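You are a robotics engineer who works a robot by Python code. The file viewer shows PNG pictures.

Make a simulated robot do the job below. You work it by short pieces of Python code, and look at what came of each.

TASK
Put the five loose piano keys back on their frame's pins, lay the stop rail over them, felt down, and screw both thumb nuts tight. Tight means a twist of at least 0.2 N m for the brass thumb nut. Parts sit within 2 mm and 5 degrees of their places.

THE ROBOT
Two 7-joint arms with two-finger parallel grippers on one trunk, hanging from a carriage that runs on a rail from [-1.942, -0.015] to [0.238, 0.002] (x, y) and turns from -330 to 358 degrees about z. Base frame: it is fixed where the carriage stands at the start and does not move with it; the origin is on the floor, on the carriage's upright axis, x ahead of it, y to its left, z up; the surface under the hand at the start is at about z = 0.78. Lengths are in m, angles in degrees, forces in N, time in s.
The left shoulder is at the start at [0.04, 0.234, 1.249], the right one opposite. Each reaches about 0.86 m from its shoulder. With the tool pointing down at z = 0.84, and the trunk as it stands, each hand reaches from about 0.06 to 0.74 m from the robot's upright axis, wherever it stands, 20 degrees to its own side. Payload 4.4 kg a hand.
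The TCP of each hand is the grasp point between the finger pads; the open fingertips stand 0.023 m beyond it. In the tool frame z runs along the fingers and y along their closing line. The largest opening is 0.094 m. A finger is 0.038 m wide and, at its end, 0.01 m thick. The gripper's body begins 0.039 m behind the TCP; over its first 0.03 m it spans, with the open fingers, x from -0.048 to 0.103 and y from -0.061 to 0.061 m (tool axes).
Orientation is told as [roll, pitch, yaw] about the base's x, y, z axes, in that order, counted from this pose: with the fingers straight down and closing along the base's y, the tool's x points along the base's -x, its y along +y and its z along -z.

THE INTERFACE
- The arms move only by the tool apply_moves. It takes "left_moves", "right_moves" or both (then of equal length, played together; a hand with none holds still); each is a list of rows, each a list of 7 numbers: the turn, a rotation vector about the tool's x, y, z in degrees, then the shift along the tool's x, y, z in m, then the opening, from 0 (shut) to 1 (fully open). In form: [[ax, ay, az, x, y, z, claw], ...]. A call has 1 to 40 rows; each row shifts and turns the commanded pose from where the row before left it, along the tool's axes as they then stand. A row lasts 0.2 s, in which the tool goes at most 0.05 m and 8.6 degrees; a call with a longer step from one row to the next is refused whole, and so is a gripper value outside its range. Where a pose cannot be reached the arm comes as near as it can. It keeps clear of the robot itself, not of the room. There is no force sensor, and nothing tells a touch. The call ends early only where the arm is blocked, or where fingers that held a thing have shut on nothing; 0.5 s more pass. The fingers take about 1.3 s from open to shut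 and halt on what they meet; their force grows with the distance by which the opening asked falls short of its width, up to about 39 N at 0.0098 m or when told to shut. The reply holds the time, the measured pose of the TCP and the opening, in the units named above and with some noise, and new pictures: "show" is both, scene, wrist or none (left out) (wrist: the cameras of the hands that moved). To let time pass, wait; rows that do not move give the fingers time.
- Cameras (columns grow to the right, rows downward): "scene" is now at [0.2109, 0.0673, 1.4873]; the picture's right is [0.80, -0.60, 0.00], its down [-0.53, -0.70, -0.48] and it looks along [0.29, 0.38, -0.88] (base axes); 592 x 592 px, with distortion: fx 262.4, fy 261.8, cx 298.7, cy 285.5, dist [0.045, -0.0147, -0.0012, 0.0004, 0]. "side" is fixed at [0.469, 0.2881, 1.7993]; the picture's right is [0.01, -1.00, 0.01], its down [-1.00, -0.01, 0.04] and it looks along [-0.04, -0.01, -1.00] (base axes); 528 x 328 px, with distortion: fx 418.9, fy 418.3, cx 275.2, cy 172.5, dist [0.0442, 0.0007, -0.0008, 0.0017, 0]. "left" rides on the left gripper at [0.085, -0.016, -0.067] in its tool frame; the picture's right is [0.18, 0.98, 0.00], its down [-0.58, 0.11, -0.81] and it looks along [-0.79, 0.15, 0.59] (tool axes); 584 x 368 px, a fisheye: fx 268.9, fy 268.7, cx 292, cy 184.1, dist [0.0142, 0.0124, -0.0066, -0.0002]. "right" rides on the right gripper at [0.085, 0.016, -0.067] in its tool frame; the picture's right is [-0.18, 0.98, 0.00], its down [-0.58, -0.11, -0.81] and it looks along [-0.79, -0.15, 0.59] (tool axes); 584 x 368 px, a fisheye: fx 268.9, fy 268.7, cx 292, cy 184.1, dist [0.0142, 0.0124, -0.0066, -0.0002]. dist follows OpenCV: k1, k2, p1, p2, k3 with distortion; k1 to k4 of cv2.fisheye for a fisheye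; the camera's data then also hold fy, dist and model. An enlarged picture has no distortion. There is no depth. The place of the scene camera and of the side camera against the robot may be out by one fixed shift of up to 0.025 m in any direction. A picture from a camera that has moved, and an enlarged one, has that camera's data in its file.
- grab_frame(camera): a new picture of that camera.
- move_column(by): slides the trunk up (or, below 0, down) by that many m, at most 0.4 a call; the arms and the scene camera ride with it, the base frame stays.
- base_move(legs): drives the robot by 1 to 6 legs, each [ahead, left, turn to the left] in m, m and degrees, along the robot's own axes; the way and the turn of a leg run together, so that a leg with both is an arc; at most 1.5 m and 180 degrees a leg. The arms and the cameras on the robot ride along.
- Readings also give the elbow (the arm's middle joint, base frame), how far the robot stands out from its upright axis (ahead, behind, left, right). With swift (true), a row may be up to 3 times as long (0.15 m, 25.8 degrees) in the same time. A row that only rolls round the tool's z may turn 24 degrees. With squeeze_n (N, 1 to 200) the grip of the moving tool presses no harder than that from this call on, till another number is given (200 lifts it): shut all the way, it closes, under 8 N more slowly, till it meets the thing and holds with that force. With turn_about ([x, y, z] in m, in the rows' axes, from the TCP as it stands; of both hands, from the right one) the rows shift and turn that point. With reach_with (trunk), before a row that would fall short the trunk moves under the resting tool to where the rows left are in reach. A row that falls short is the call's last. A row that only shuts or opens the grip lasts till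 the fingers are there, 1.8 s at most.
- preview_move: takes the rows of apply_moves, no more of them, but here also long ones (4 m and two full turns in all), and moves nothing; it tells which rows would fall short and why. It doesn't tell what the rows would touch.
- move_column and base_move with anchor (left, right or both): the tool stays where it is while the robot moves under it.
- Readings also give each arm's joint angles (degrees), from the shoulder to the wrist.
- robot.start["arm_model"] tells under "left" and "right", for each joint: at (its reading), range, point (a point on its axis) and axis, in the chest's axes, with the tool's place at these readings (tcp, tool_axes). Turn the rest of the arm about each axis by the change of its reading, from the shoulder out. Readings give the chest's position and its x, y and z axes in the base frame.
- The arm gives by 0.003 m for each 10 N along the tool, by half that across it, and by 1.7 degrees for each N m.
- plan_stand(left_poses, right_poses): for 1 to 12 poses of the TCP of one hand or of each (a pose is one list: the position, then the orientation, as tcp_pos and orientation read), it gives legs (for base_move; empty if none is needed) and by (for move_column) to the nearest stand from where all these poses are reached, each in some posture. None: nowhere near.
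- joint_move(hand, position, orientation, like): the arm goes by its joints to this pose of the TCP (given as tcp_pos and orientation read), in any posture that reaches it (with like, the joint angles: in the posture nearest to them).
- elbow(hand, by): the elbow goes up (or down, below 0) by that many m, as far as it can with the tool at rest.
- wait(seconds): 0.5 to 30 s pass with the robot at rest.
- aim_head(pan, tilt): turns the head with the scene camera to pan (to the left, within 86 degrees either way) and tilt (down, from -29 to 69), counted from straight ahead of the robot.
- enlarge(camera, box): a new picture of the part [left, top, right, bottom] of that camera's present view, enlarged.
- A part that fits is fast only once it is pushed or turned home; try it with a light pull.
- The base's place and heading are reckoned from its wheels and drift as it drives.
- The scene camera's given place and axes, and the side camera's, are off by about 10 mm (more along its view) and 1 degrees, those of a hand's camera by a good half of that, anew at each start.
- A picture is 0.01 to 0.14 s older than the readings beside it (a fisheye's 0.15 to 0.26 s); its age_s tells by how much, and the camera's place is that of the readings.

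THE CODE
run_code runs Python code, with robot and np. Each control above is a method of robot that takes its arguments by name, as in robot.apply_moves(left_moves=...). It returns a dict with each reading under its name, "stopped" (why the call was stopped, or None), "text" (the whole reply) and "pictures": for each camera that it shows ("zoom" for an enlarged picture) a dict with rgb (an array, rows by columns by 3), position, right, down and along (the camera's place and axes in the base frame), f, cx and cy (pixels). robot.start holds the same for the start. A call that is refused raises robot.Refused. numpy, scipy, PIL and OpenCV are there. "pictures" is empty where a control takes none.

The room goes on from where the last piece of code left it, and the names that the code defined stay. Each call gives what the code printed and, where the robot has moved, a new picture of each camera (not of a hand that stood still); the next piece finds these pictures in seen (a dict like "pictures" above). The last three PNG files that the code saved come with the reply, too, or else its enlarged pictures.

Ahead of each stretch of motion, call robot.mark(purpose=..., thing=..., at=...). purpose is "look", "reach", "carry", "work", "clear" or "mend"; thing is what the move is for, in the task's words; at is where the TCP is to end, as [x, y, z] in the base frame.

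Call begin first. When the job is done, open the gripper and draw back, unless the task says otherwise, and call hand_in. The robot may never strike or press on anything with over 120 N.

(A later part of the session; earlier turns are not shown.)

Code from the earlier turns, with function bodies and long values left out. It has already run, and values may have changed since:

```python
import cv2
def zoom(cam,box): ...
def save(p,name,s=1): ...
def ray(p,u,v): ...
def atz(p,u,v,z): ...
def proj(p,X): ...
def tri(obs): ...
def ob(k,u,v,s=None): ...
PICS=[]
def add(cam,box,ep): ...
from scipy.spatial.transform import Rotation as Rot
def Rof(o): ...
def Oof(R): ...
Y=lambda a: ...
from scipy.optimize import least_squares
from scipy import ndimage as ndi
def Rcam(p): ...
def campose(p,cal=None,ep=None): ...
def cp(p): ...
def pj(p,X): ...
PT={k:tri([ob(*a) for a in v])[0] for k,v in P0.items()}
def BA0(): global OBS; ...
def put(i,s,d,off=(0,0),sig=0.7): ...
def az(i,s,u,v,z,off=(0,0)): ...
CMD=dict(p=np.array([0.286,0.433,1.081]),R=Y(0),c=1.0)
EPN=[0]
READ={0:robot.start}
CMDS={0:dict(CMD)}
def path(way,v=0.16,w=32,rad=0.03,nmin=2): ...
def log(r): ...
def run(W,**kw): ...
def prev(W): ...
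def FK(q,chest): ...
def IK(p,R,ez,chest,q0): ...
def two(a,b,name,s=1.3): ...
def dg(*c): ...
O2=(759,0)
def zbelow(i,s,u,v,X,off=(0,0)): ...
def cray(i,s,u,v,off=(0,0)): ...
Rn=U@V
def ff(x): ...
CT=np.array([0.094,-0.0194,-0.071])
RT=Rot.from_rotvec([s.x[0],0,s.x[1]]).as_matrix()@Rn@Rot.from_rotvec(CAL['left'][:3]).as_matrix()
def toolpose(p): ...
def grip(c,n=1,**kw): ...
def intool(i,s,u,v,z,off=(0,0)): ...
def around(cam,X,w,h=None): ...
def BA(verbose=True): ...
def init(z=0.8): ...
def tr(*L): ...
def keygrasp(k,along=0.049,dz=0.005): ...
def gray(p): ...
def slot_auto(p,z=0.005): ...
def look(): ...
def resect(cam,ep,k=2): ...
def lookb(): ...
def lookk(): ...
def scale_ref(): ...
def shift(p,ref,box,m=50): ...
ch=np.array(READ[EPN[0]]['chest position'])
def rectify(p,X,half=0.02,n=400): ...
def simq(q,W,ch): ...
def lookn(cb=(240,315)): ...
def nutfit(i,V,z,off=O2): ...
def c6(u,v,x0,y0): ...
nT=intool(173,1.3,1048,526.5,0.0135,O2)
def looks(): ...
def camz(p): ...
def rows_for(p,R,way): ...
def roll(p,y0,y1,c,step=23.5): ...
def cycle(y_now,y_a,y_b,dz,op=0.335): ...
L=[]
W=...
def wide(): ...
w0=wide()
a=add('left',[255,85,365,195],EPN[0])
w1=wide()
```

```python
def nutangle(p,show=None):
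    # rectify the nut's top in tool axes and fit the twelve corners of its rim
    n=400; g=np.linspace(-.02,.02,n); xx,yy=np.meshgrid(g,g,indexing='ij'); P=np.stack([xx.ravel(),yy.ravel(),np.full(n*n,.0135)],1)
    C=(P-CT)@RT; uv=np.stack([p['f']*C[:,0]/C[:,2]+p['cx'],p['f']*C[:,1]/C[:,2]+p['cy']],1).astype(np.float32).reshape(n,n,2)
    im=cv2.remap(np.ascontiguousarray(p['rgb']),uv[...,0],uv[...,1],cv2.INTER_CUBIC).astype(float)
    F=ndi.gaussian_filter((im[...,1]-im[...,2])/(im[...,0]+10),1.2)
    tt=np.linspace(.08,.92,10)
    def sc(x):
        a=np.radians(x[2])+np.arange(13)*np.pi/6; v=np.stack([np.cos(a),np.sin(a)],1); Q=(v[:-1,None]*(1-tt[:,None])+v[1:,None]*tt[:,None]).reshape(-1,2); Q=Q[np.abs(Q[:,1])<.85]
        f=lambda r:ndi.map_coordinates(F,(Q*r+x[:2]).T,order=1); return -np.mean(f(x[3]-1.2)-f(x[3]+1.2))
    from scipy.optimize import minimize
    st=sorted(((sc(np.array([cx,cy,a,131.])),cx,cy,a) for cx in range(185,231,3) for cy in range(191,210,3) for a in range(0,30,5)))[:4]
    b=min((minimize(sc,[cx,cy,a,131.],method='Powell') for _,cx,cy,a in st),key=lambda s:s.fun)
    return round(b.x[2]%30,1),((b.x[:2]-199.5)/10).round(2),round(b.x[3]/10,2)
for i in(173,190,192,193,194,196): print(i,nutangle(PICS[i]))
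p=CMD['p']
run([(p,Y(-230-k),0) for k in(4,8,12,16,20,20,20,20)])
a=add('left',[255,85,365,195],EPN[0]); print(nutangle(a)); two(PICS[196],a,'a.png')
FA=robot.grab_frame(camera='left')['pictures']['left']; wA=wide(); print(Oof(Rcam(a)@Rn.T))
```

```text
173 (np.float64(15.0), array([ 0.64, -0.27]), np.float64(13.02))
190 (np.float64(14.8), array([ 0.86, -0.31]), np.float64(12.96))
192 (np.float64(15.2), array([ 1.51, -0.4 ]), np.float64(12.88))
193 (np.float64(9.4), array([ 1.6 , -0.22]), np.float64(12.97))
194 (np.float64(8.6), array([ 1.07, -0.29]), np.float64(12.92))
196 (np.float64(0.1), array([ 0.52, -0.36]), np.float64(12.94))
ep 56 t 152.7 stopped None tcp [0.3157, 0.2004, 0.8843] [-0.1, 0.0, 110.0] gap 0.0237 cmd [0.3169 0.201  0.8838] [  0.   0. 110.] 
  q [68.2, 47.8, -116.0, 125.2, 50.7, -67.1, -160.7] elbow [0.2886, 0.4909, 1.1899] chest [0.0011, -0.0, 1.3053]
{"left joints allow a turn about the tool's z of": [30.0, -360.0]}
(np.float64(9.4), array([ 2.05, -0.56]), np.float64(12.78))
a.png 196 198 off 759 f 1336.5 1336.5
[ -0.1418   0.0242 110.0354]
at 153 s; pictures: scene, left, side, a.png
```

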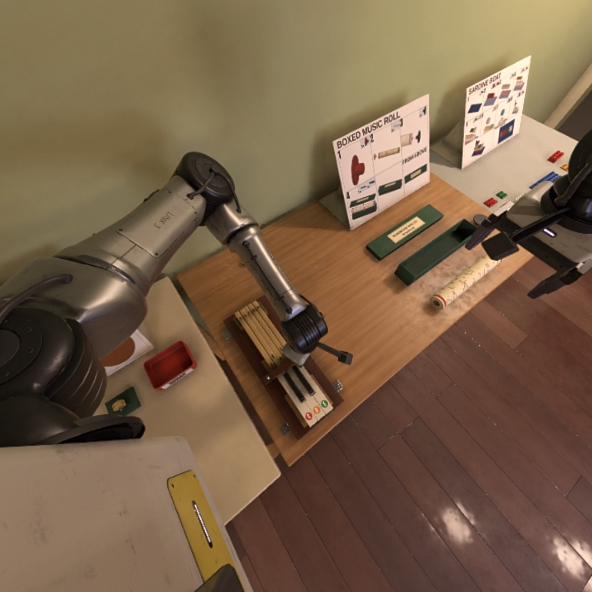

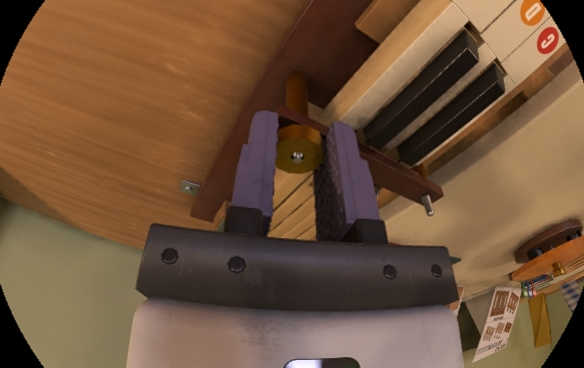

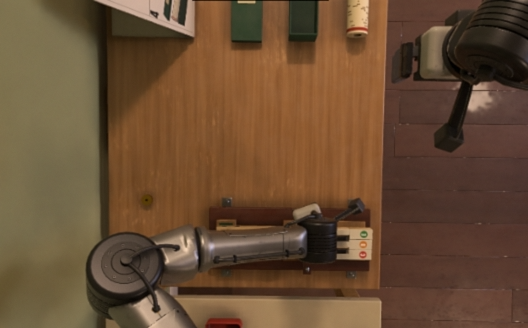

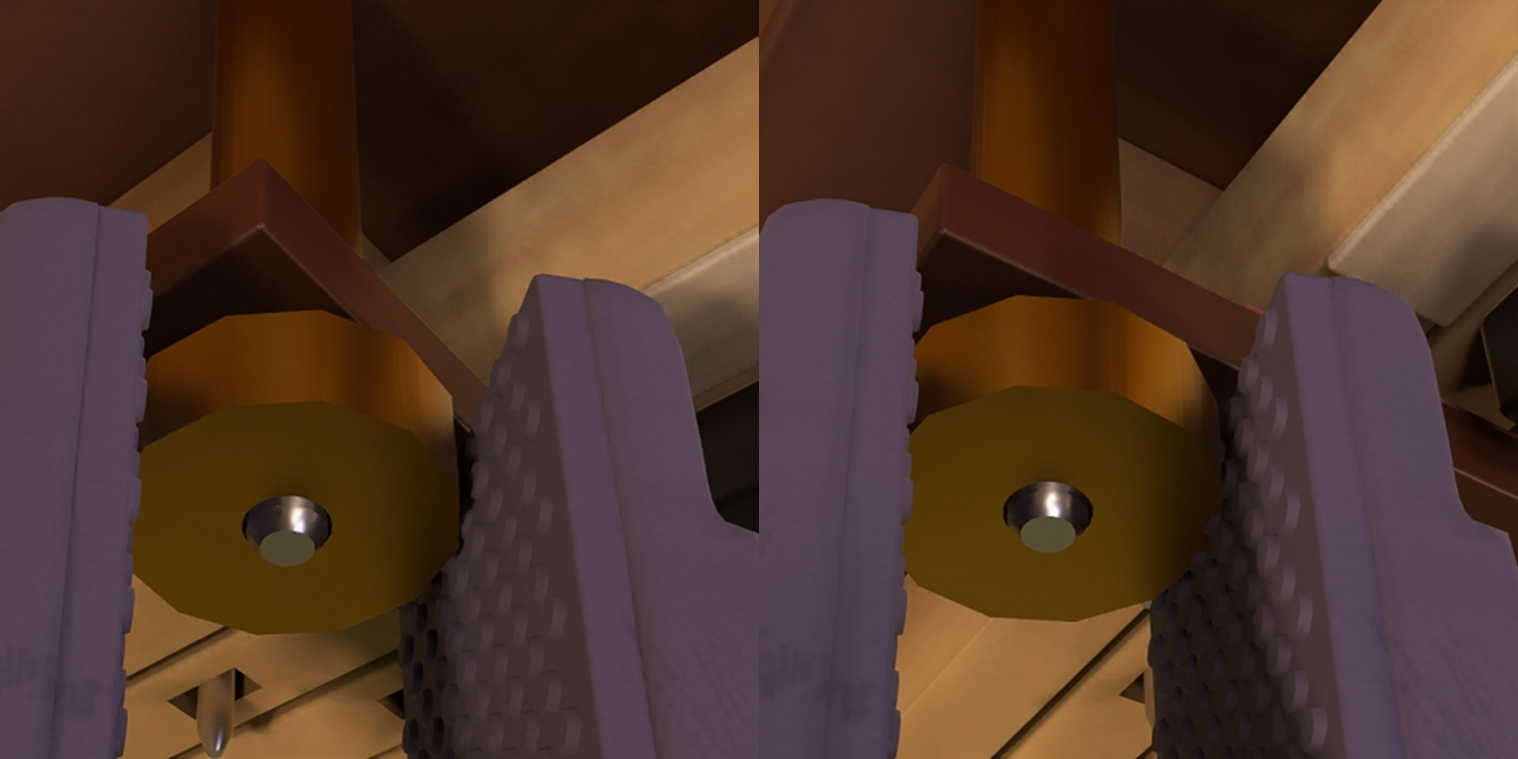

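```python
def snap():
    e=EPN[0]; return [add('left',b,e) for b in([385,5,520,110],[385,115,500,235],[465,225,575,355],[90,90,225,220])]
def relpose(A,B,guess=0):
    o,R=campose(A[0]); X=[];U=[];K=[]
    for a,b in zip(A,B):
        ga,gb=gray(a).astype(np.uint8),gray(b); gb=np.clip(gb*ga.mean()/gb.mean(),0,255).astype(np.uint8)
        pts=cv2.goodFeaturesToTrack(ga,40,0.05,15,blockSize=7)
        if pts is None: continue
        q,st,er=cv2.calcOpticalFlowPyrLK(ga,gb,pts,None,winSize=(25,25),maxLevel=4); p2,st2,_=cv2.calcOpticalFlowPyrLK(gb,ga,q,None,winSize=(25,25),maxLevel=4)
        for u,v,w,s in zip(pts[:,0],q[:,0],p2[:,0],st[:,0]*st2[:,0]):
            if not s or np.linalg.norm(u-w)>.5: continue
            d=R@[(u[0]-a['cx'])/a['f'],(u[1]-a['cy'])/a['f'],1]; d/=np.linalg.norm(d)
            P=o+d*1.0
            if d[2]<-.15:
                P=o+d*(0.845-o[2])/d[2]
                if not(0.19<P[0]<0.33 and 0.05<P[1]<0.41): P=o+d*(0.785-o[2])/d[2]
            X.append(P);U.append(v);K.append([b['f'],b['cx'],b['cy']])
    X,U,K=map(np.array,(X,U,K)); t,_=toolpose(A[0])
    def f(x):
        S=Rot.from_rotvec(x[:3]).as_matrix(); C=(X-(t+S@(o-t)+x[3:]))@(S@R); C/=np.linalg.norm(C,axis=1,keepdims=True)
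        D=np.c_[(U-K[:,1:])/K[:,:1],np.ones(len(U))]; D/=np.linalg.norm(D,axis=1,keepdims=True); return np.r_[((C-D)*1500).ravel(),x[3:]/.002]
    s=least_squares(f,np.zeros(6),x_scale=1e-3,loss='soft_l1',f_scale=.5)
    print('rel rot deg',np.degrees(s.x[:3]).round(2),'shift mm',(s.x[3:]*1e3).round(2),'n',len(X),'med',np.median(np.abs(s.fun)).round(2)); return np.degrees(s.x[2])
A=snap()
grip(0.335,2); B=snap(); relpose(A,B)
a=add('left',[255,85,365,195],EPN[0]); print(nutangle(a)); two(PICS[198],a,'a.png')
```

```text
ep 57 t 154.1 stopped None tcp [0.3162, 0.2008, 0.8846] [-0.1, 0.0, 110.0] gap 0.0321 cmd [0.3169 0.201  0.8838] [  0.   0. 110.] 
  q [68.2, 47.8, -115.9, 125.2, 50.8, -67.0, -160.8] elbow [0.289, 0.4935, 1.1904] chest [0.0013, 0.0003, 1.3053]
{"left joints allow a turn about the tool's z of": [30.0, -360.0]}
rel rot deg [-0.   -0.01  0.02] shift mm [0.53 0.35 0.34] n 80 med 0.14
(np.float64(9.0), array([ 2.91, -0.06]), np.float64(13.1))
a.png 198 208 off 759 f 1336.5 1336.5
at 154 s; pictures: scene, left, side, a.png
```

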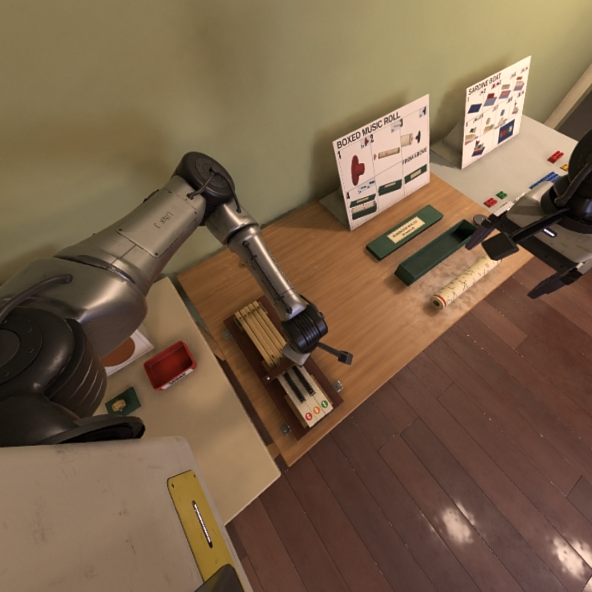

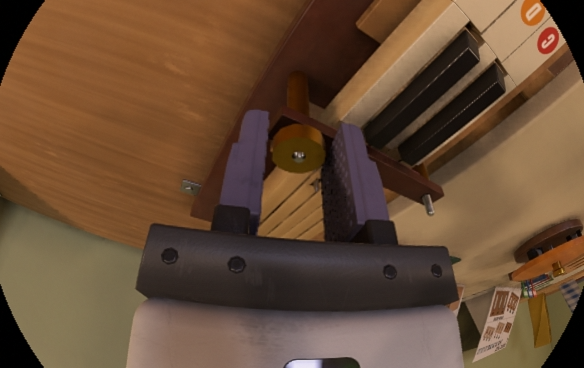

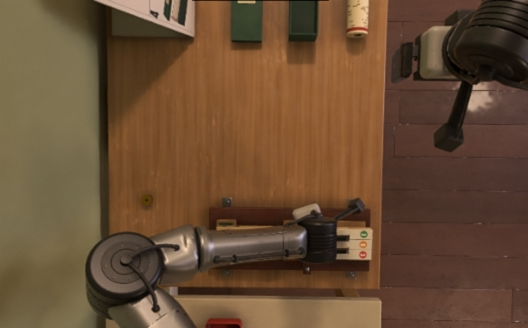

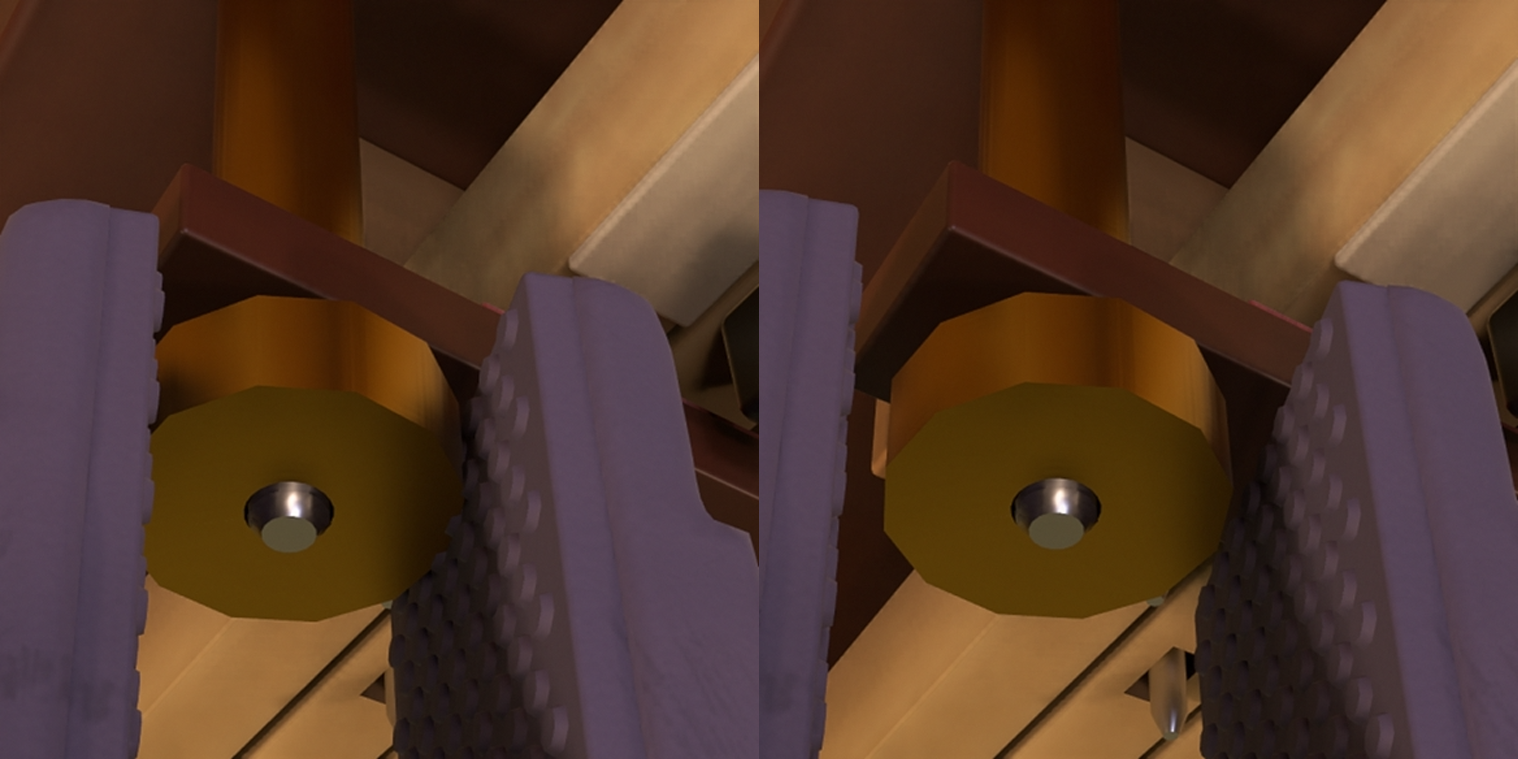

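```python
def wrap(a): return (a+180)%360-180
def lagof(r,a,y):
    cy=Oof(Rcam(a)@Rn.T)[2]; fy=Oof(FK(r['left_joint angles'],np.array(r['chest position']))[1])[2]
    return np.array([wrap(cy-y),wrap(r['left_orientation'][2]-y),wrap(fy-y)])
for i,y in((190,-200),(192,-230),(193,-230),(194,-230),(196,-230),(198,-250),(208,-250)): print(i,lagof(READ[PICS[i]['ep']],PICS[i],y).round(2))
p=CMD['p'].copy(); q=p+[-0.0005,-0.0004,-0.0007]; YW=56
W=roll(p,-250,YW,.335)+[(q,Y(YW),.335),(q,Y(YW),0)]
prev(W); r=run(W,squeeze_n=30); a=add('left',[255,85,365,195],EPN[0]); n0=nutangle(a); print(n0,lagof(r,a,YW).round(2)); a0=a
for k in range(6):
    r=run([(q,Y(YW-d),0) for d in(8,20,32,40,40,40)]); YW-=40
    a=add('left',[255,85,365,195],EPN[0]); n1=nutangle(a); lg=lagof(r,a,YW); print(YW,n1,lg.round(2))
    if r['stopped'] or lg.mean()>0.35 or abs(n1[0]-n0[0])>3: break
two(a0,a,'a.png')
```

```text
190 [-0.14  0.   -0.08]
192 [-0.21 -0.2  -0.14]
193 [-0.19 -0.1  -0.19]
194 [0.03 0.1  0.04]
196 [0.14 0.1  0.16]
198 [0.04 0.   0.02]
208 [ 0.05  0.   -0.01]
every row is in reach
ep 58 t 158.5 stopped None tcp [0.3148, 0.2014, 0.8835] [0.0, 0.0, 56.3] gap 0.0239 cmd [0.3164 0.2006 0.8831] [ 0.  0. 56.] 
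  q [16.8, 44.1, -53.2, 125.1, 39.5, -95.8, 117.4] elbow [0.1411, 0.4754, 1.0384] chest [-0.0007, 0.0007, 1.3042]
{"left joints allow a turn about the tool's z of": [330.0, -110.0]}
(np.float64(15.0), array([ 0.6 , -0.28]), np.float64(12.99)) [0.25 0.3  0.33]
ep 59 t 159.8 stopped None tcp [0.3159, 0.2009, 0.8822] [0.0, 0.0, 16.0] gap 0.0236 cmd [0.3164 0.2006 0.8831] [ 0.  0. 16.] 
  q [24.7, 47.5, -63.1, 125.1, 42.5, -91.1, 82.5] elbow [0.1649, 0.4904, 1.0579] chest [-0.0005, 0.0008, 1.3037]
{"left joints allow a turn about the tool's z of": [290.0, -150.0]}
16 (np.float64(12.0), array([ 1.05, -0.2 ]), np.float64(13.07)) [0.07 0.   0.  ]
ep 60 t 161.1 stopped None tcp [0.3155, 0.2009, 0.8826] [-0.2, 0.1, -23.8] gap 0.0246 cmd [0.3164 0.2006 0.8831] [  0.   0. -24.] 
  q [31.2, 49.3, -71.0, 125.2, 44.7, -87.6, 46.5] elbow [0.185, 0.498, 1.0819] chest [-0.0006, 0.0008, 1.3038]
{"left joints allow a turn about the tool's z of": [250.0, -190.0]}
-24 (np.float64(9.4), array([ 1.06, -0.35]), np.float64(13.04)) [0.09 0.2  0.17]
a.png 209 211 off 759 f 1336.5 1336.5
at 161 s; pictures: scene, left, side, a.png
```

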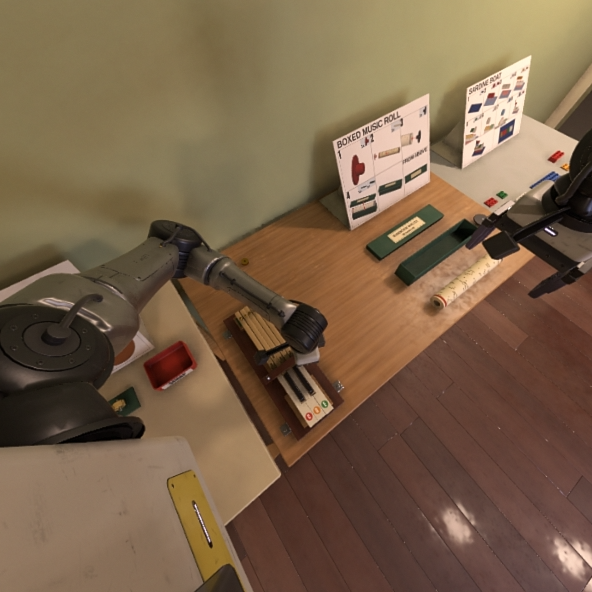

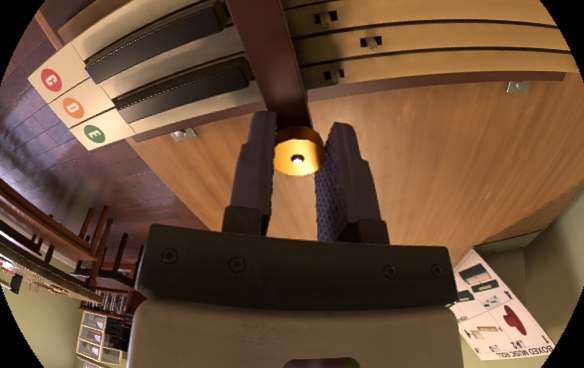

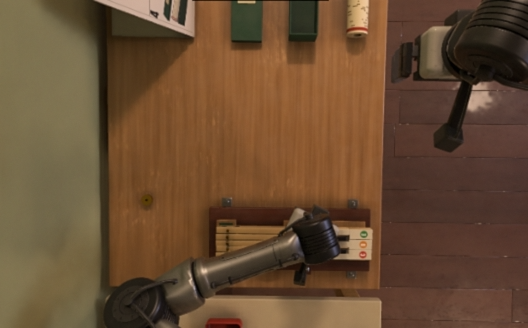

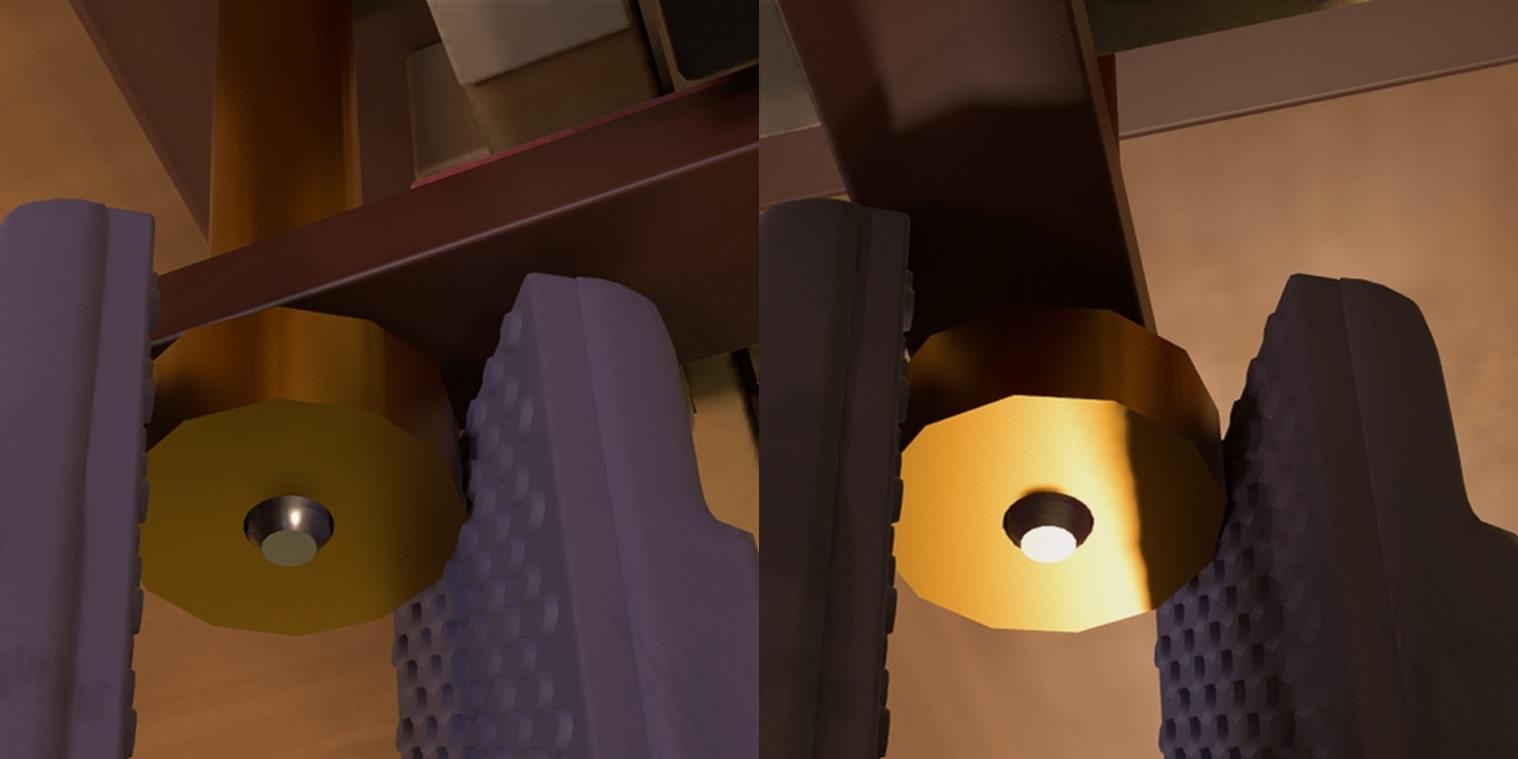

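```python
from scipy.optimize import minimize
def rect_tool(p,n=800,half=.02):
    g=np.linspace(-half,half,n); xx,yy=np.meshgrid(g,g,indexing='ij'); P=np.stack([xx.ravel(),yy.ravel(),np.full(n*n,.0135)],1)
    C=(P-CT)@RT; uv=np.stack([p['f']*C[:,0]/C[:,2]+p['cx'],p['f']*C[:,1]/C[:,2]+p['cy']],1).astype(np.float32).reshape(n,n,2)
    return cv2.remap(np.ascontiguousarray(p['rgb']),uv[...,0],uv[...,1],cv2.INTER_CUBIC)
def proud(p,g0=2.3):
    ang,c,rr=nutangle(p); im=rect_tool(p); G=ndi.gaussian_filter(np.sqrt(im.astype(float)),(1.2,1.2,0))
    samp=lambda Q:np.stack([ndi.map_coordinates(G[...,k],Q.T,order=1) for k in range(3)],1)
    tt=np.linspace(.1,.9,14)
    def sp(x):
        a=np.radians(x[2])+np.arange(13)*np.pi/6; v=np.stack([np.cos(a),np.sin(a)],1); Q=(v[:-1,None]*(1-tt[:,None])+v[1:,None]*tt[:,None]).reshape(-1,2); Q=Q[np.abs(Q[:,1])<.8]
        return -np.mean(np.sqrt(np.linalg.norm(samp(Q*(x[3]-1.5)+x[:2])-samp(Q*(x[3]+1.5)+x[:2]),axis=1)))
    s1=minimize(sp,[*(c*20+399.5),ang,rr*20],method='Nelder-Mead',options=dict(initial_simplex=np.array([*(c*20+399.5),ang,rr*20])+np.r_[np.zeros((1,4)),np.diag([2,2,.5,2])],xatol=.02,fatol=1e-6)); c=s1.x[:2]
    th=np.linspace(0,2*np.pi,60,endpoint=False); Q=np.stack([np.cos(th),np.sin(th)],1)
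    sc=lambda x:-np.mean(np.sqrt(np.linalg.norm(samp(Q*(x[2]-1.5)+x[:2])-samp(Q*(x[2]+1.5)+x[:2]),axis=1)))
    k=np.array([-(CT[0]-.001),-CT[1]])/(0.0135-CT[2])
    x0=min(([*(c+k*h*20),40.] for h in np.arange(g0-.7,g0+.7,.05)),key=lambda x:sc(np.array(x)))
    s2=minimize(sc,x0,method='Nelder-Mead',options=dict(initial_simplex=np.array(x0)+np.r_[np.zeros((1,3)),np.eye(3)],xatol=.02,fatol=1e-6)); d=(s2.x[:2]-c)/20
    return dict(ang=round(s1.x[2]%30,1),proud=round(float(d@k/(k@k)),2),r=round(s2.x[2]/20,2),R=round(s1.x[3]/20,2))
for i,g in((190,-1.2),(192,-.2),(193,.65),(194,1.5),(196,2.3),(198,2.3),(208,2.3),(209,2.3),(210,2.3),(211,2.3)): print(i,PICS[i]['ep'],{k:float(v) for k,v in proud(PICS[i],g).items()})
```

```text
190 51 {'ang': 14.7, 'proud': -1.07, 'r': 2.01, 'R': 12.96}
192 52 {'ang': 14.7, 'proud': -0.24, 'r': 2.02, 'R': 12.89}
193 53 {'ang': 8.8, 'proud': 0.58, 'r': 2.04, 'R': 12.97}
194 54 {'ang': 9.2, 'proud': 1.43, 'r': 2.04, 'R': 12.93}
196 55 {'ang': 29.7, 'proud': 2.14, 'r': 2.06, 'R': 12.94}
198 56 {'ang': 8.8, 'proud': 2.08, 'r': 2.04, 'R': 12.79}
208 57 {'ang': 8.6, 'proud': 2.38, 'r': 2.03, 'R': 13.08}
209 58 {'ang': 15.3, 'proud': 2.13, 'r': 2.07, 'R': 13.0}
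210 59 {'ang': 11.8, 'proud': 2.16, 'r': 2.08, 'R': 13.03}
211 60 {'ang': 8.8, 'proud': 2.08, 'r': 2.07, 'R': 13.05}
at 161 s; pictures: none, as the robot has not moved
```

```python
def snap():
    e=EPN[0]; return [add('left',b,e) for b in([30,40,160,160],[130,20,250,150],[350,10,530,120],[450,240,560,360],[20,230,130,340])]
q=CMD['p'].copy()
r=run([(q,Y(YW),0)]*3,squeeze_n=200); A=snap(); a0=add('left',[255,85,365,195],EPN[0]); print(proud(a0),lagof(r,a0,YW))
for k in range(2):
    r=run([(q,Y(YW-d),0) for d in(1,2,2,2,2)]); YW-=2
    B=snap(); relpose(A,B); A=B; a=add('left',[255,85,365,195],EPN[0]); print(proud(a),lagof(r,a,YW))
two(a0,a,'a.png')
```

```text
ep 61 t 161.8 stopped None tcp [0.3155, 0.2008, 0.8826] [-0.1, 0.0, -23.9] gap 0.0245 cmd [0.3164 0.2006 0.8831] [  0.   0. -24.] 
  q [31.1, 49.3, -71.1, 125.2, 44.5, -87.7, 46.5] elbow [0.185, 0.498, 1.0819] chest [-0.0002, 0.0008, 1.3038]
{"left joints allow a turn about the tool's z of": [250.0, -190.0]}
{'ang': np.float64(8.1), 'proud': 2.08, 'r': np.float64(2.08), 'R': np.float64(13.04)} [0.0191 0.1    0.1079]
ep 62 t 162.9 stopped None tcp [0.3156, 0.2008, 0.8826] [0.1, -0.1, -25.8] gap 0.0243 cmd [0.3164 0.2006 0.8831] [  0.   0. -26.] 
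  q [31.4, 49.4, -71.4, 125.2, 44.5, -87.4, 44.8] elbow [0.1871, 0.4956, 1.0838] chest [-0.0004, 0.0005, 1.3038]
{"left joints allow a turn about the tool's z of": [250.0, -180.0]}
rel rot deg [-0.03 -0.15 -1.82] shift mm [ 0.11 -0.18 -0.01] n 146 med 0.75
{'ang': np.float64(6.1), 'proud': 2.1, 'r': np.float64(2.07), 'R': np.float64(13.01)} [0.1674 0.2    0.2928]
ep 63 t 164.0 stopped None tcp [0.316, 0.2006, 0.8826] [0.2, 0.2, -27.8] gap 0.0243 cmd [0.3164 0.2006 0.8831] [  0.   0. -28.] 
  q [31.9, 49.3, -71.8, 125.1, 44.8, -87.4, 42.9] elbow [0.1896, 0.499, 1.0835] chest [-0.0006, 0.0007, 1.3038]
{"left joints allow a turn about the tool's z of": [250.0, -180.0]}
rel rot deg [ 0.02  0.11 -2.02] shift mm [ 0.31 -0.31 -0.08] n 136 med 0.84
{'ang': np.float64(4.1), 'proud': 2.08, 'r': np.float64(2.08), 'R': np.float64(13.02)} [0.1468 0.2    0.2026]
a.png 217 229 off 759 f 1336.5 1336.5
at 164 s; pictures: scene, left, side, a.png
```

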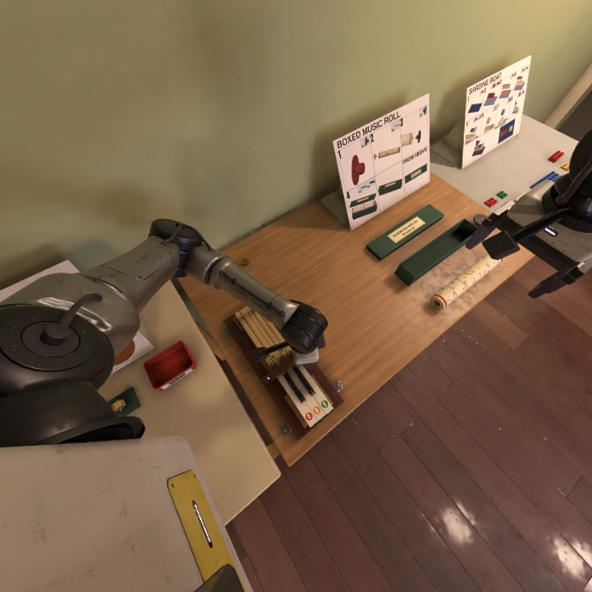

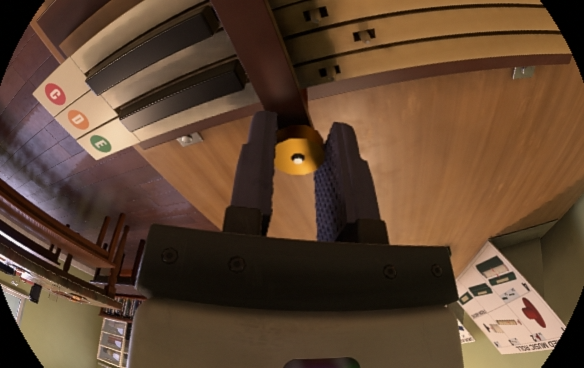

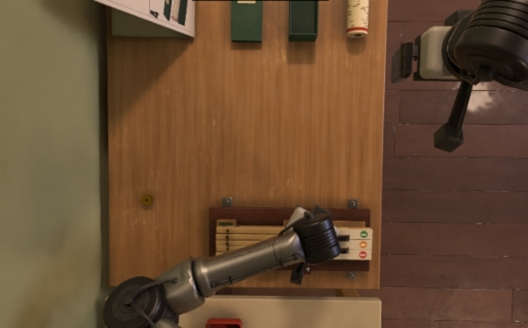

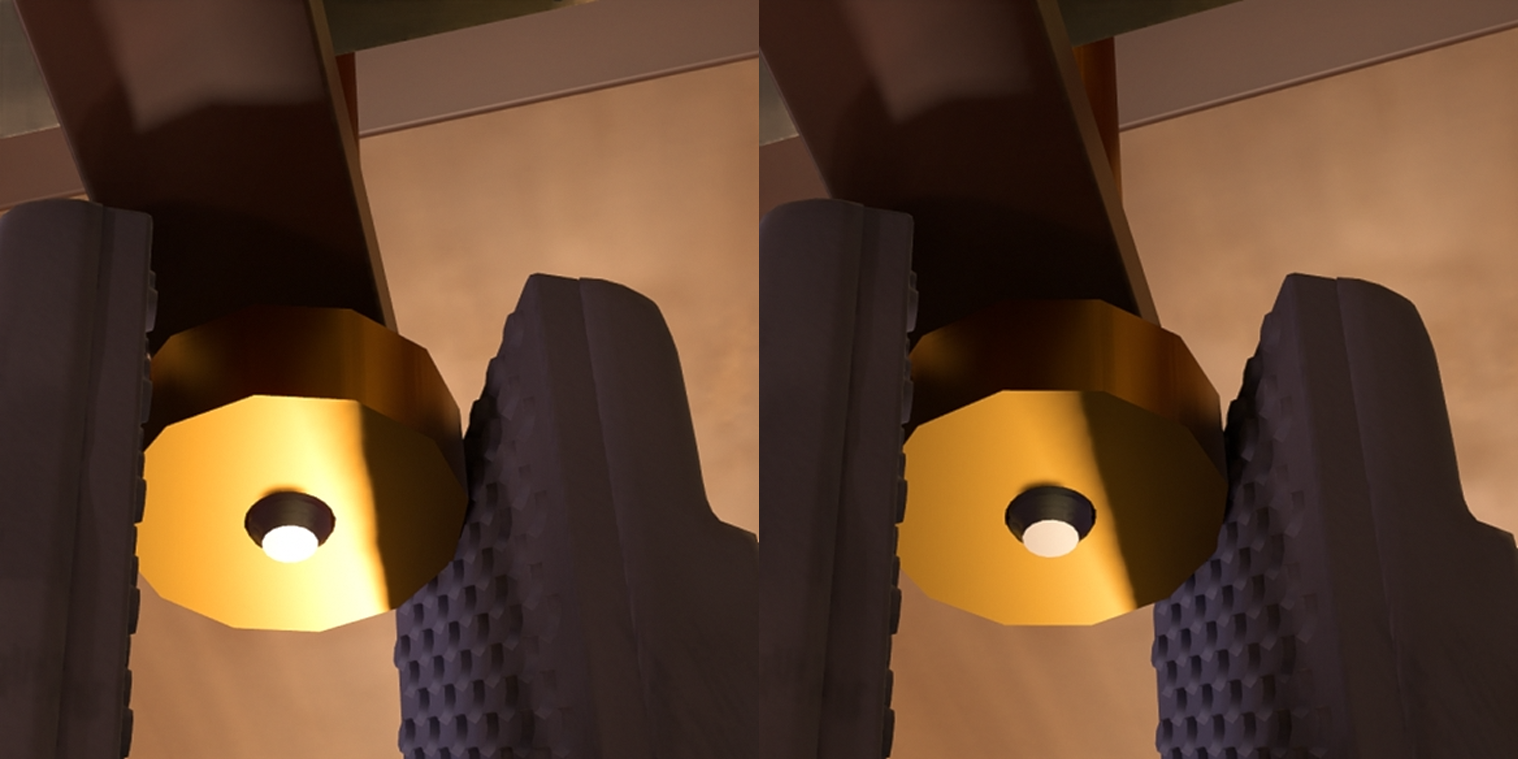

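```python
an=proud(a)['ang']
for k in range(3):
    r=run([(q,Y(YW-d),0) for d in(8,18,25,25,25)]); YW-=25
    a=add('left',[255,85,365,195],EPN[0]); pr=proud(a); adv=(pr['ang']-an+25+2.5)%30-2.5; an=pr['ang']; print(pr,'nut advanced',round(adv,1),lagof(r,a,YW))
    if r['stopped'] or adv<1.5: break
two(a0,a,'a.png')
```

```text
ep 64 t 165.1 stopped None tcp [0.3161, 0.2002, 0.8834] [0.0, -0.3, -52.2] gap 0.0239 cmd [0.3164 0.2006 0.8831] [  0.   0. -53.] 
  q [35.5, 50.3, -76.4, 125.3, 45.5, -84.9, 20.5] elbow [0.1989, 0.5028, 1.0956] chest [-0.0002, 0.0003, 1.3037]
{"left joints allow a turn about the tool's z of": [220.0, -210.0]}
{'ang': np.float64(14.7), 'proud': 2.15, 'r': np.float64(2.06), 'R': np.float64(12.94)} nut advanced 5.6 [0.8168 0.8    0.7913]
ep 65 t 166.2 stopped None tcp [0.3157, 0.2001, 0.8832] [-0.2, -0.3, -77.6] gap 0.0243 cmd [0.3164 0.2006 0.8831] [  0.   0. -78.] 
  q [40.6, 50.8, -82.6, 125.1, 46.8, -82.1, -2.4] elbow [0.211, 0.5067, 1.1095] chest [-0.0004, 0.0005, 1.3044]
{"left joints allow a turn about the tool's z of": [200.0, -230.0]}
{'ang': np.float64(20.0), 'proud': 2.08, 'r': np.float64(2.06), 'R': np.float64(13.0)} nut advanced 0.3 [0.3728 0.4    0.3837]
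a.png 217 231 off 759 f 1336.5 1336.5
at 166 s; pictures: scene, left, side, a.png
```

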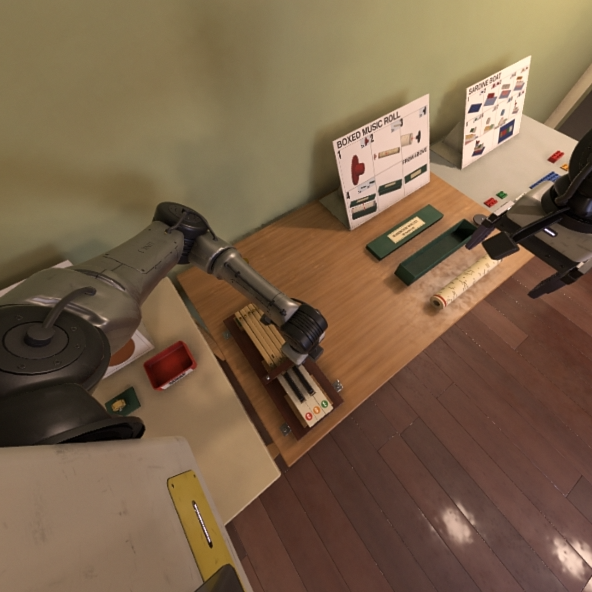

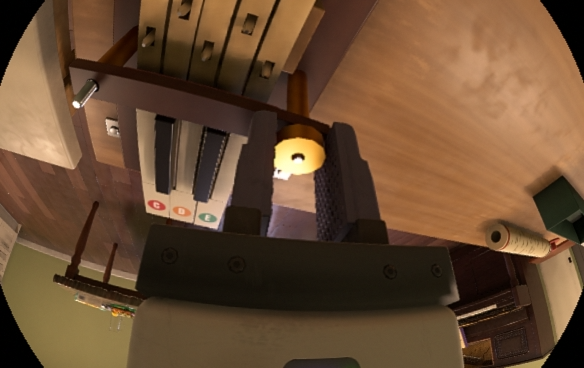

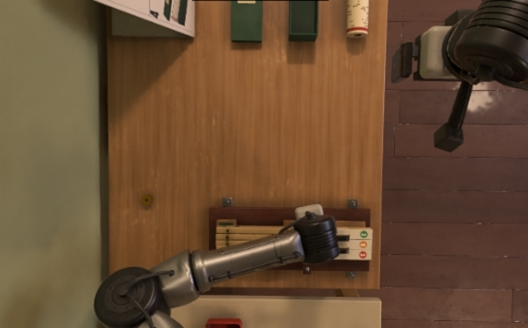

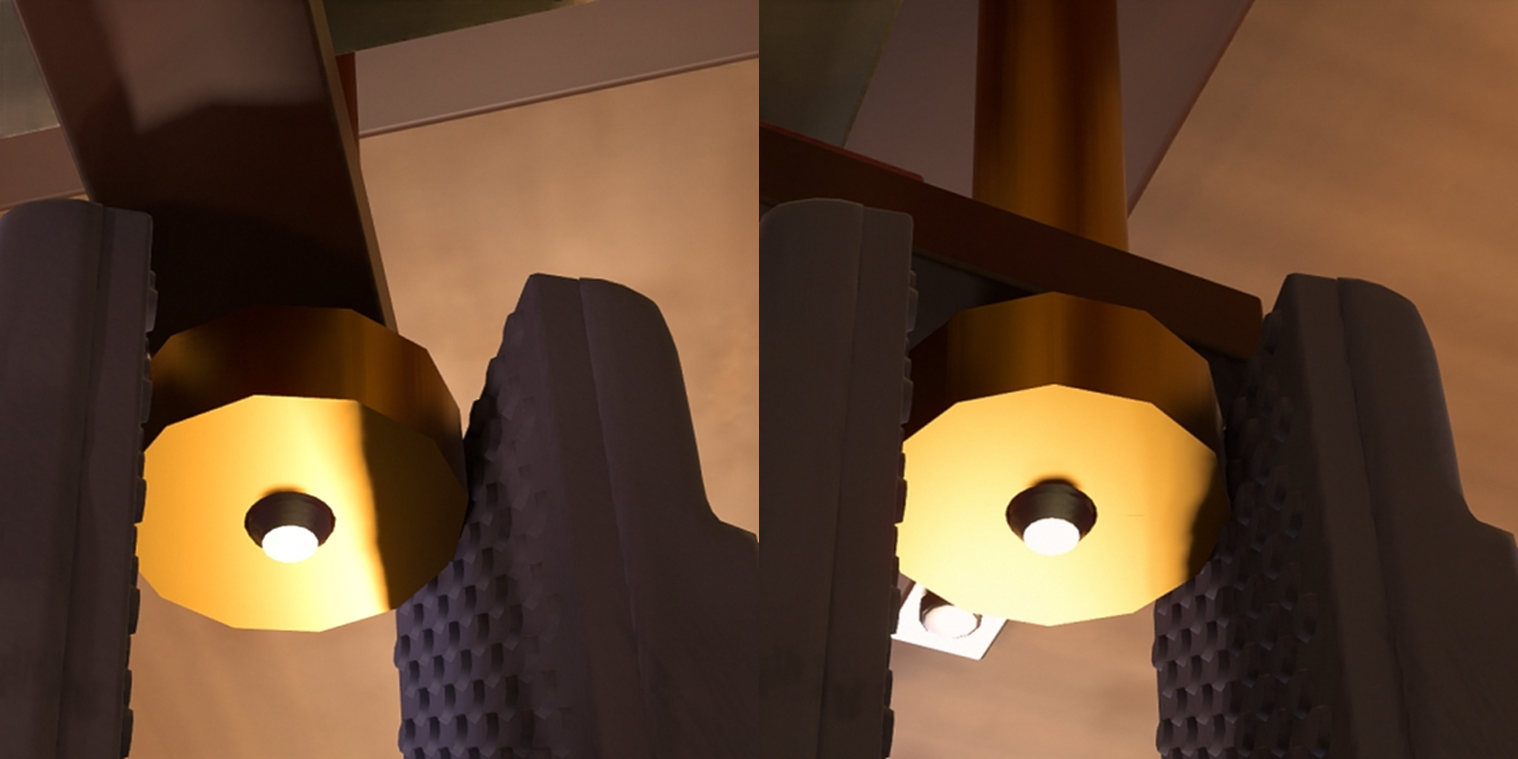

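```python
n2=intool(172,1.3,727.5,680,0.0135); g2=CMDS[45]['p']+CMDS[45]['R']@(n2-nT); print(g2,PT['nut2']-PT['nut1']+CMDS[45]['p'])
g=(g2+PT['nut2']-PT['nut1']+CMDS[45]['p'])/2; g[2]=0.806
p=CMD['p'].copy(); c_keep=CMD['c']; CMD['c']=.335
W=path([([p[0],p[1],0.915],CMD['R'],.335),([0.40,0.40,0.90],Y(-10),.4),([g[0],g[1],0.845],Y(54),.43),(g,Y(54),.43)],v=0.15,w=38,rad=0.03); W+=[W[-1]]*2; CMD['c']=c_keep
qq,E=simq(READ[EPN[0]]['left_joint angles'],W,ch); print(len(W),qq.round(0),E[-1],E[:,1].max(),[w[0].round(3) for w in W[:4]])
prev(W)
assert E[:,1].max()<0.597
A=snap()
robot.mark(purpose='clear',thing='first thumb nut',at=[float(p[0]),float(p[1]),0.915])
grip(0.335); B=snap(); relpose(A,B); a=add('left',[255,85,365,195],EPN[0]); print(proud(a))
robot.mark(purpose='reach',thing='second thumb nut',at=g.tolist())
run(W); lookn()
```

```text
[0.3496 0.5831 0.807 ] [0.35   0.5827 0.807 ]
24 [ 25.  73. -66.  81.  78. -49.  62.] [0.1077 0.5855 1.1878] 0.5946899655663169 [array([0.316, 0.201, 0.895]), array([0.32 , 0.21 , 0.912]), array([0.327, 0.227, 0.913]), array([0.336, 0.248, 0.911])]
every row is in reach
ep 66 t 167.0 stopped None tcp [0.3158, 0.2001, 0.8832] [-0.1, -0.4, -77.7] gap 0.0314 cmd [0.3164 0.2006 0.8831] [  0.   0. -78.] 
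  q [40.6, 50.8, -82.6, 125.1, 46.8, -82.1, -2.4] elbow [0.211, 0.5067, 1.1095] chest [-0.0004, 0.0005, 1.3044]
{"left joints allow a turn about the tool's z of": [200.0, -230.0]}
rel rot deg [ 0.   -0.   -0.18] shift mm [0.02 0.02 0.04] n 142 med 0.15
{'ang': np.float64(19.3), 'proud': 2.09, 'r': np.float64(2.07), 'R': np.float64(13.0)}
ep 67 t 171.9 stopped None tcp [0.3474, 0.5834, 0.805] [-0.2, 0.1, 54.1] gap 0.0404 cmd [0.3498 0.5829 0.806 ] [ 0.  0. 54.] 
  q [24.4, 73.6, -66.2, 80.7, 78.4, -48.0, 61.6] elbow [0.1087, 0.5853, 1.186] chest [-0.0004, 0.0006, 1.3041]
{"left joints allow a turn about the tool's z of": [230.0, -110.0]}
a.png 243 244 off 759 f 558.0 1336.5
b.png 245 246 off 770 f 1571.0 1995.0
at 172 s; pictures: scene, left, side, a.png, b.png
```

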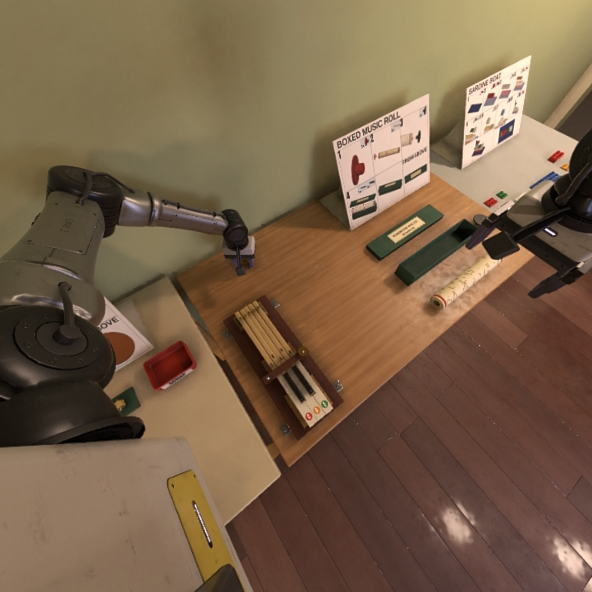

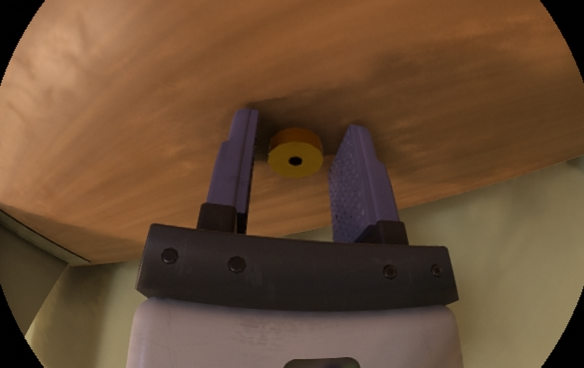

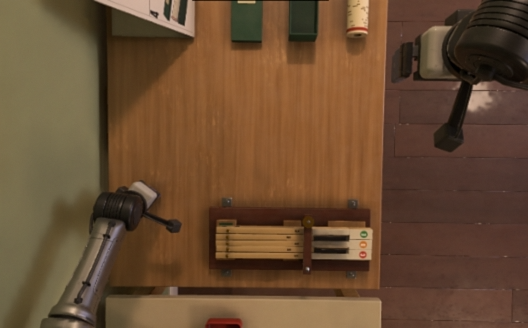

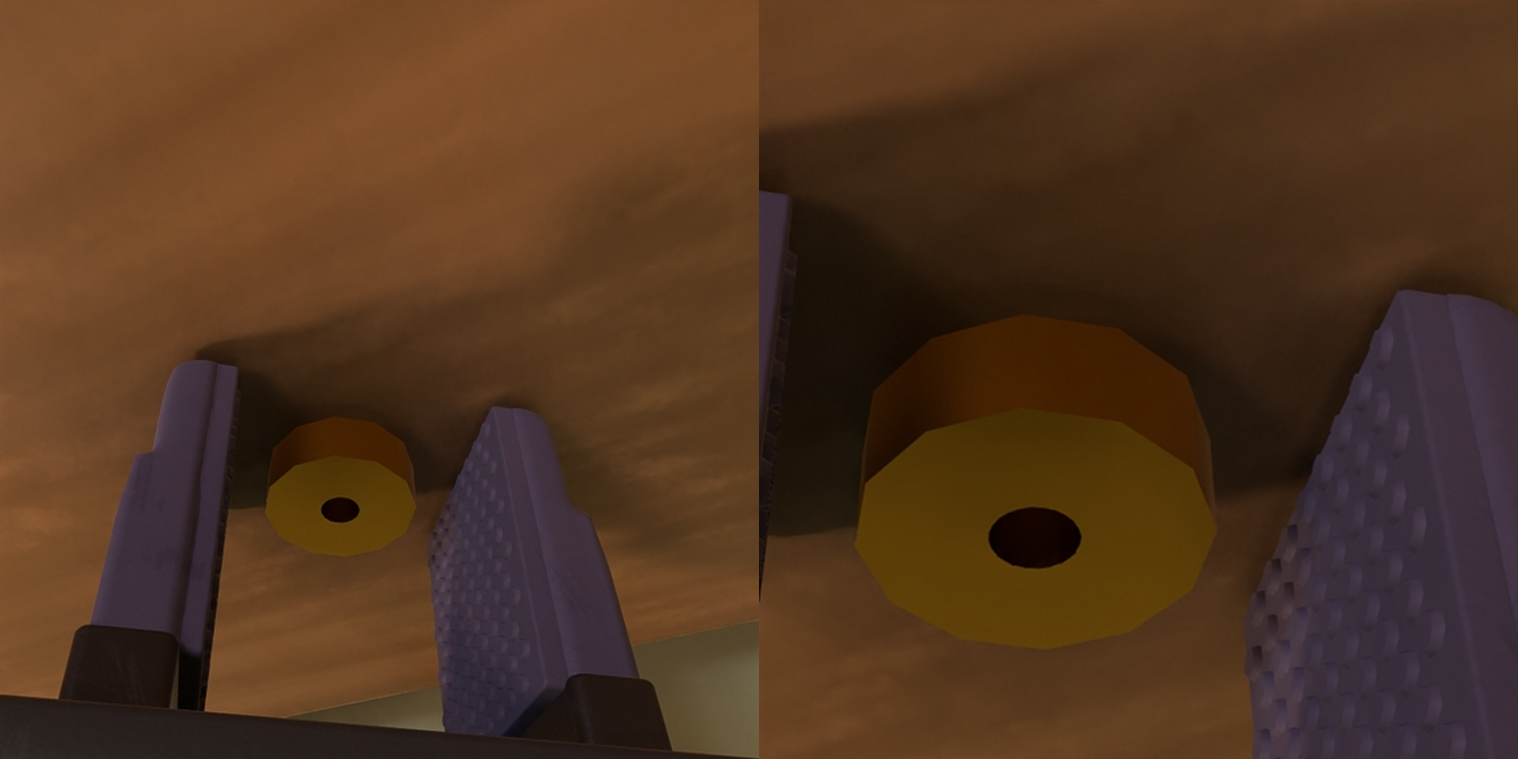

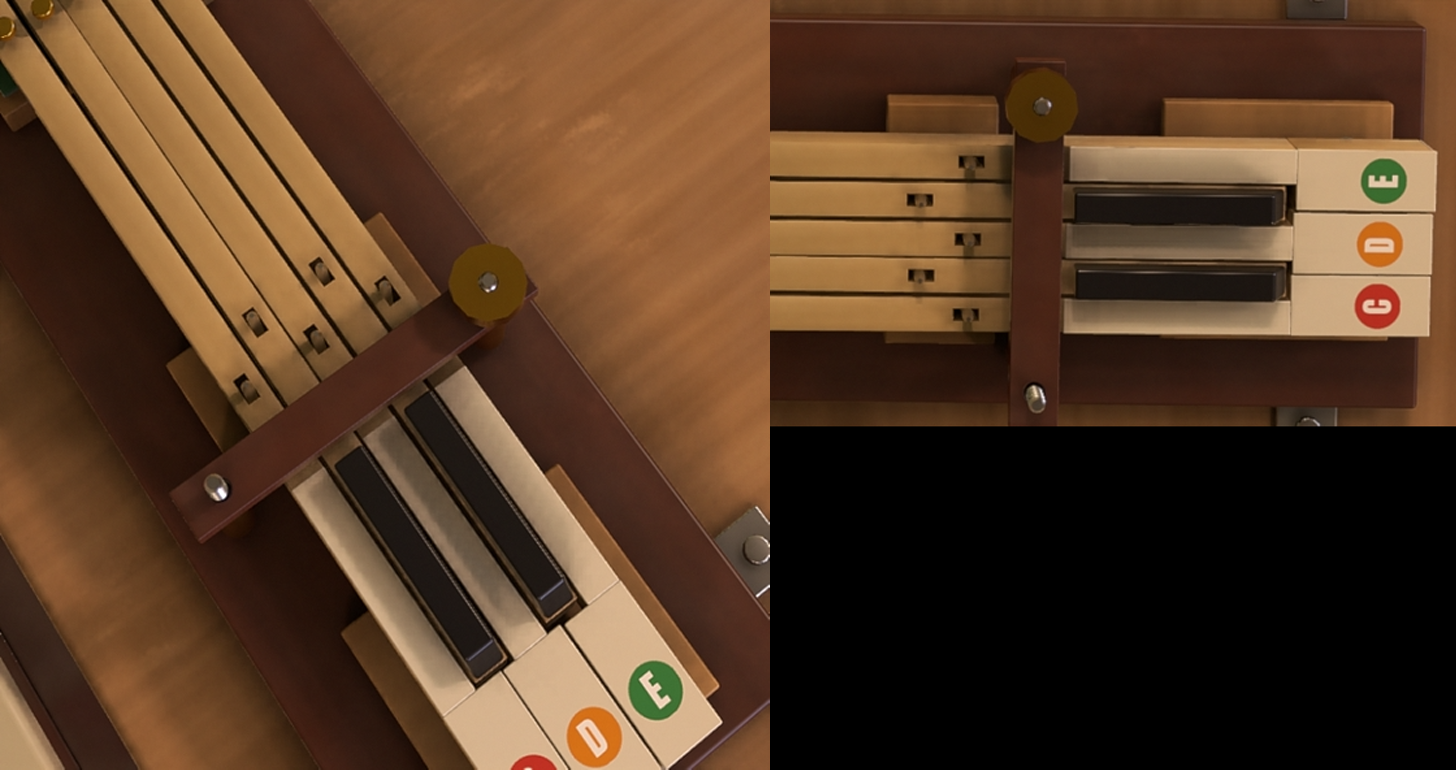

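```python
print(nutangle(PICS[244]),intool(244,1.3,1035,538.5,0.0125,O2))
q=CMD['p']+CMD['R']@[-0.0001,-0.0011,0]
tg=np.array([0.2088,0.2003,0.900]); keep=dict(CMD); CMD.update(p=q,c=0)
W=path([([q[0]+0.005,q[1]-0.005,0.84],CMD['R'],0),([0.375,0.42,0.885],Y(68),0),([0.27,0.255,0.904],Y(86),0),([tg[0],tg[1],0.905],Y(90),0),(tg,Y(90),0)],v=0.12,rad=0.05); W+=[W[-1]]*3
CMD.update(keep)
qq,E=simq(READ[EPN[0]]['left_joint angles'],W,ch); print(len(W),qq.round(0),E[-1],E[:,1].max())
R2=roll(tg-[0,0,.015],90,-240,0); q2,E2=simq(qq,R2,ch); print(q2.round(0),E2[-1])
prev(W+R2[1::2]+[R2[-1]])
```

```text
(np.float64(15.2), array([-0.87, -0.96]), np.float64(13.37)) [ 0.0002 -0.0011  0.0125]
25 [ 19.  53. -71. 141.  33. -93. 169.] [0.1281 0.517  1.0723] 0.5924631230272183
[  85.   28. -154.  139.   29.  -57. -107.] [0.3739 0.3974 1.2489]
every row is in reach
at 172 s; pictures: scene, side
```

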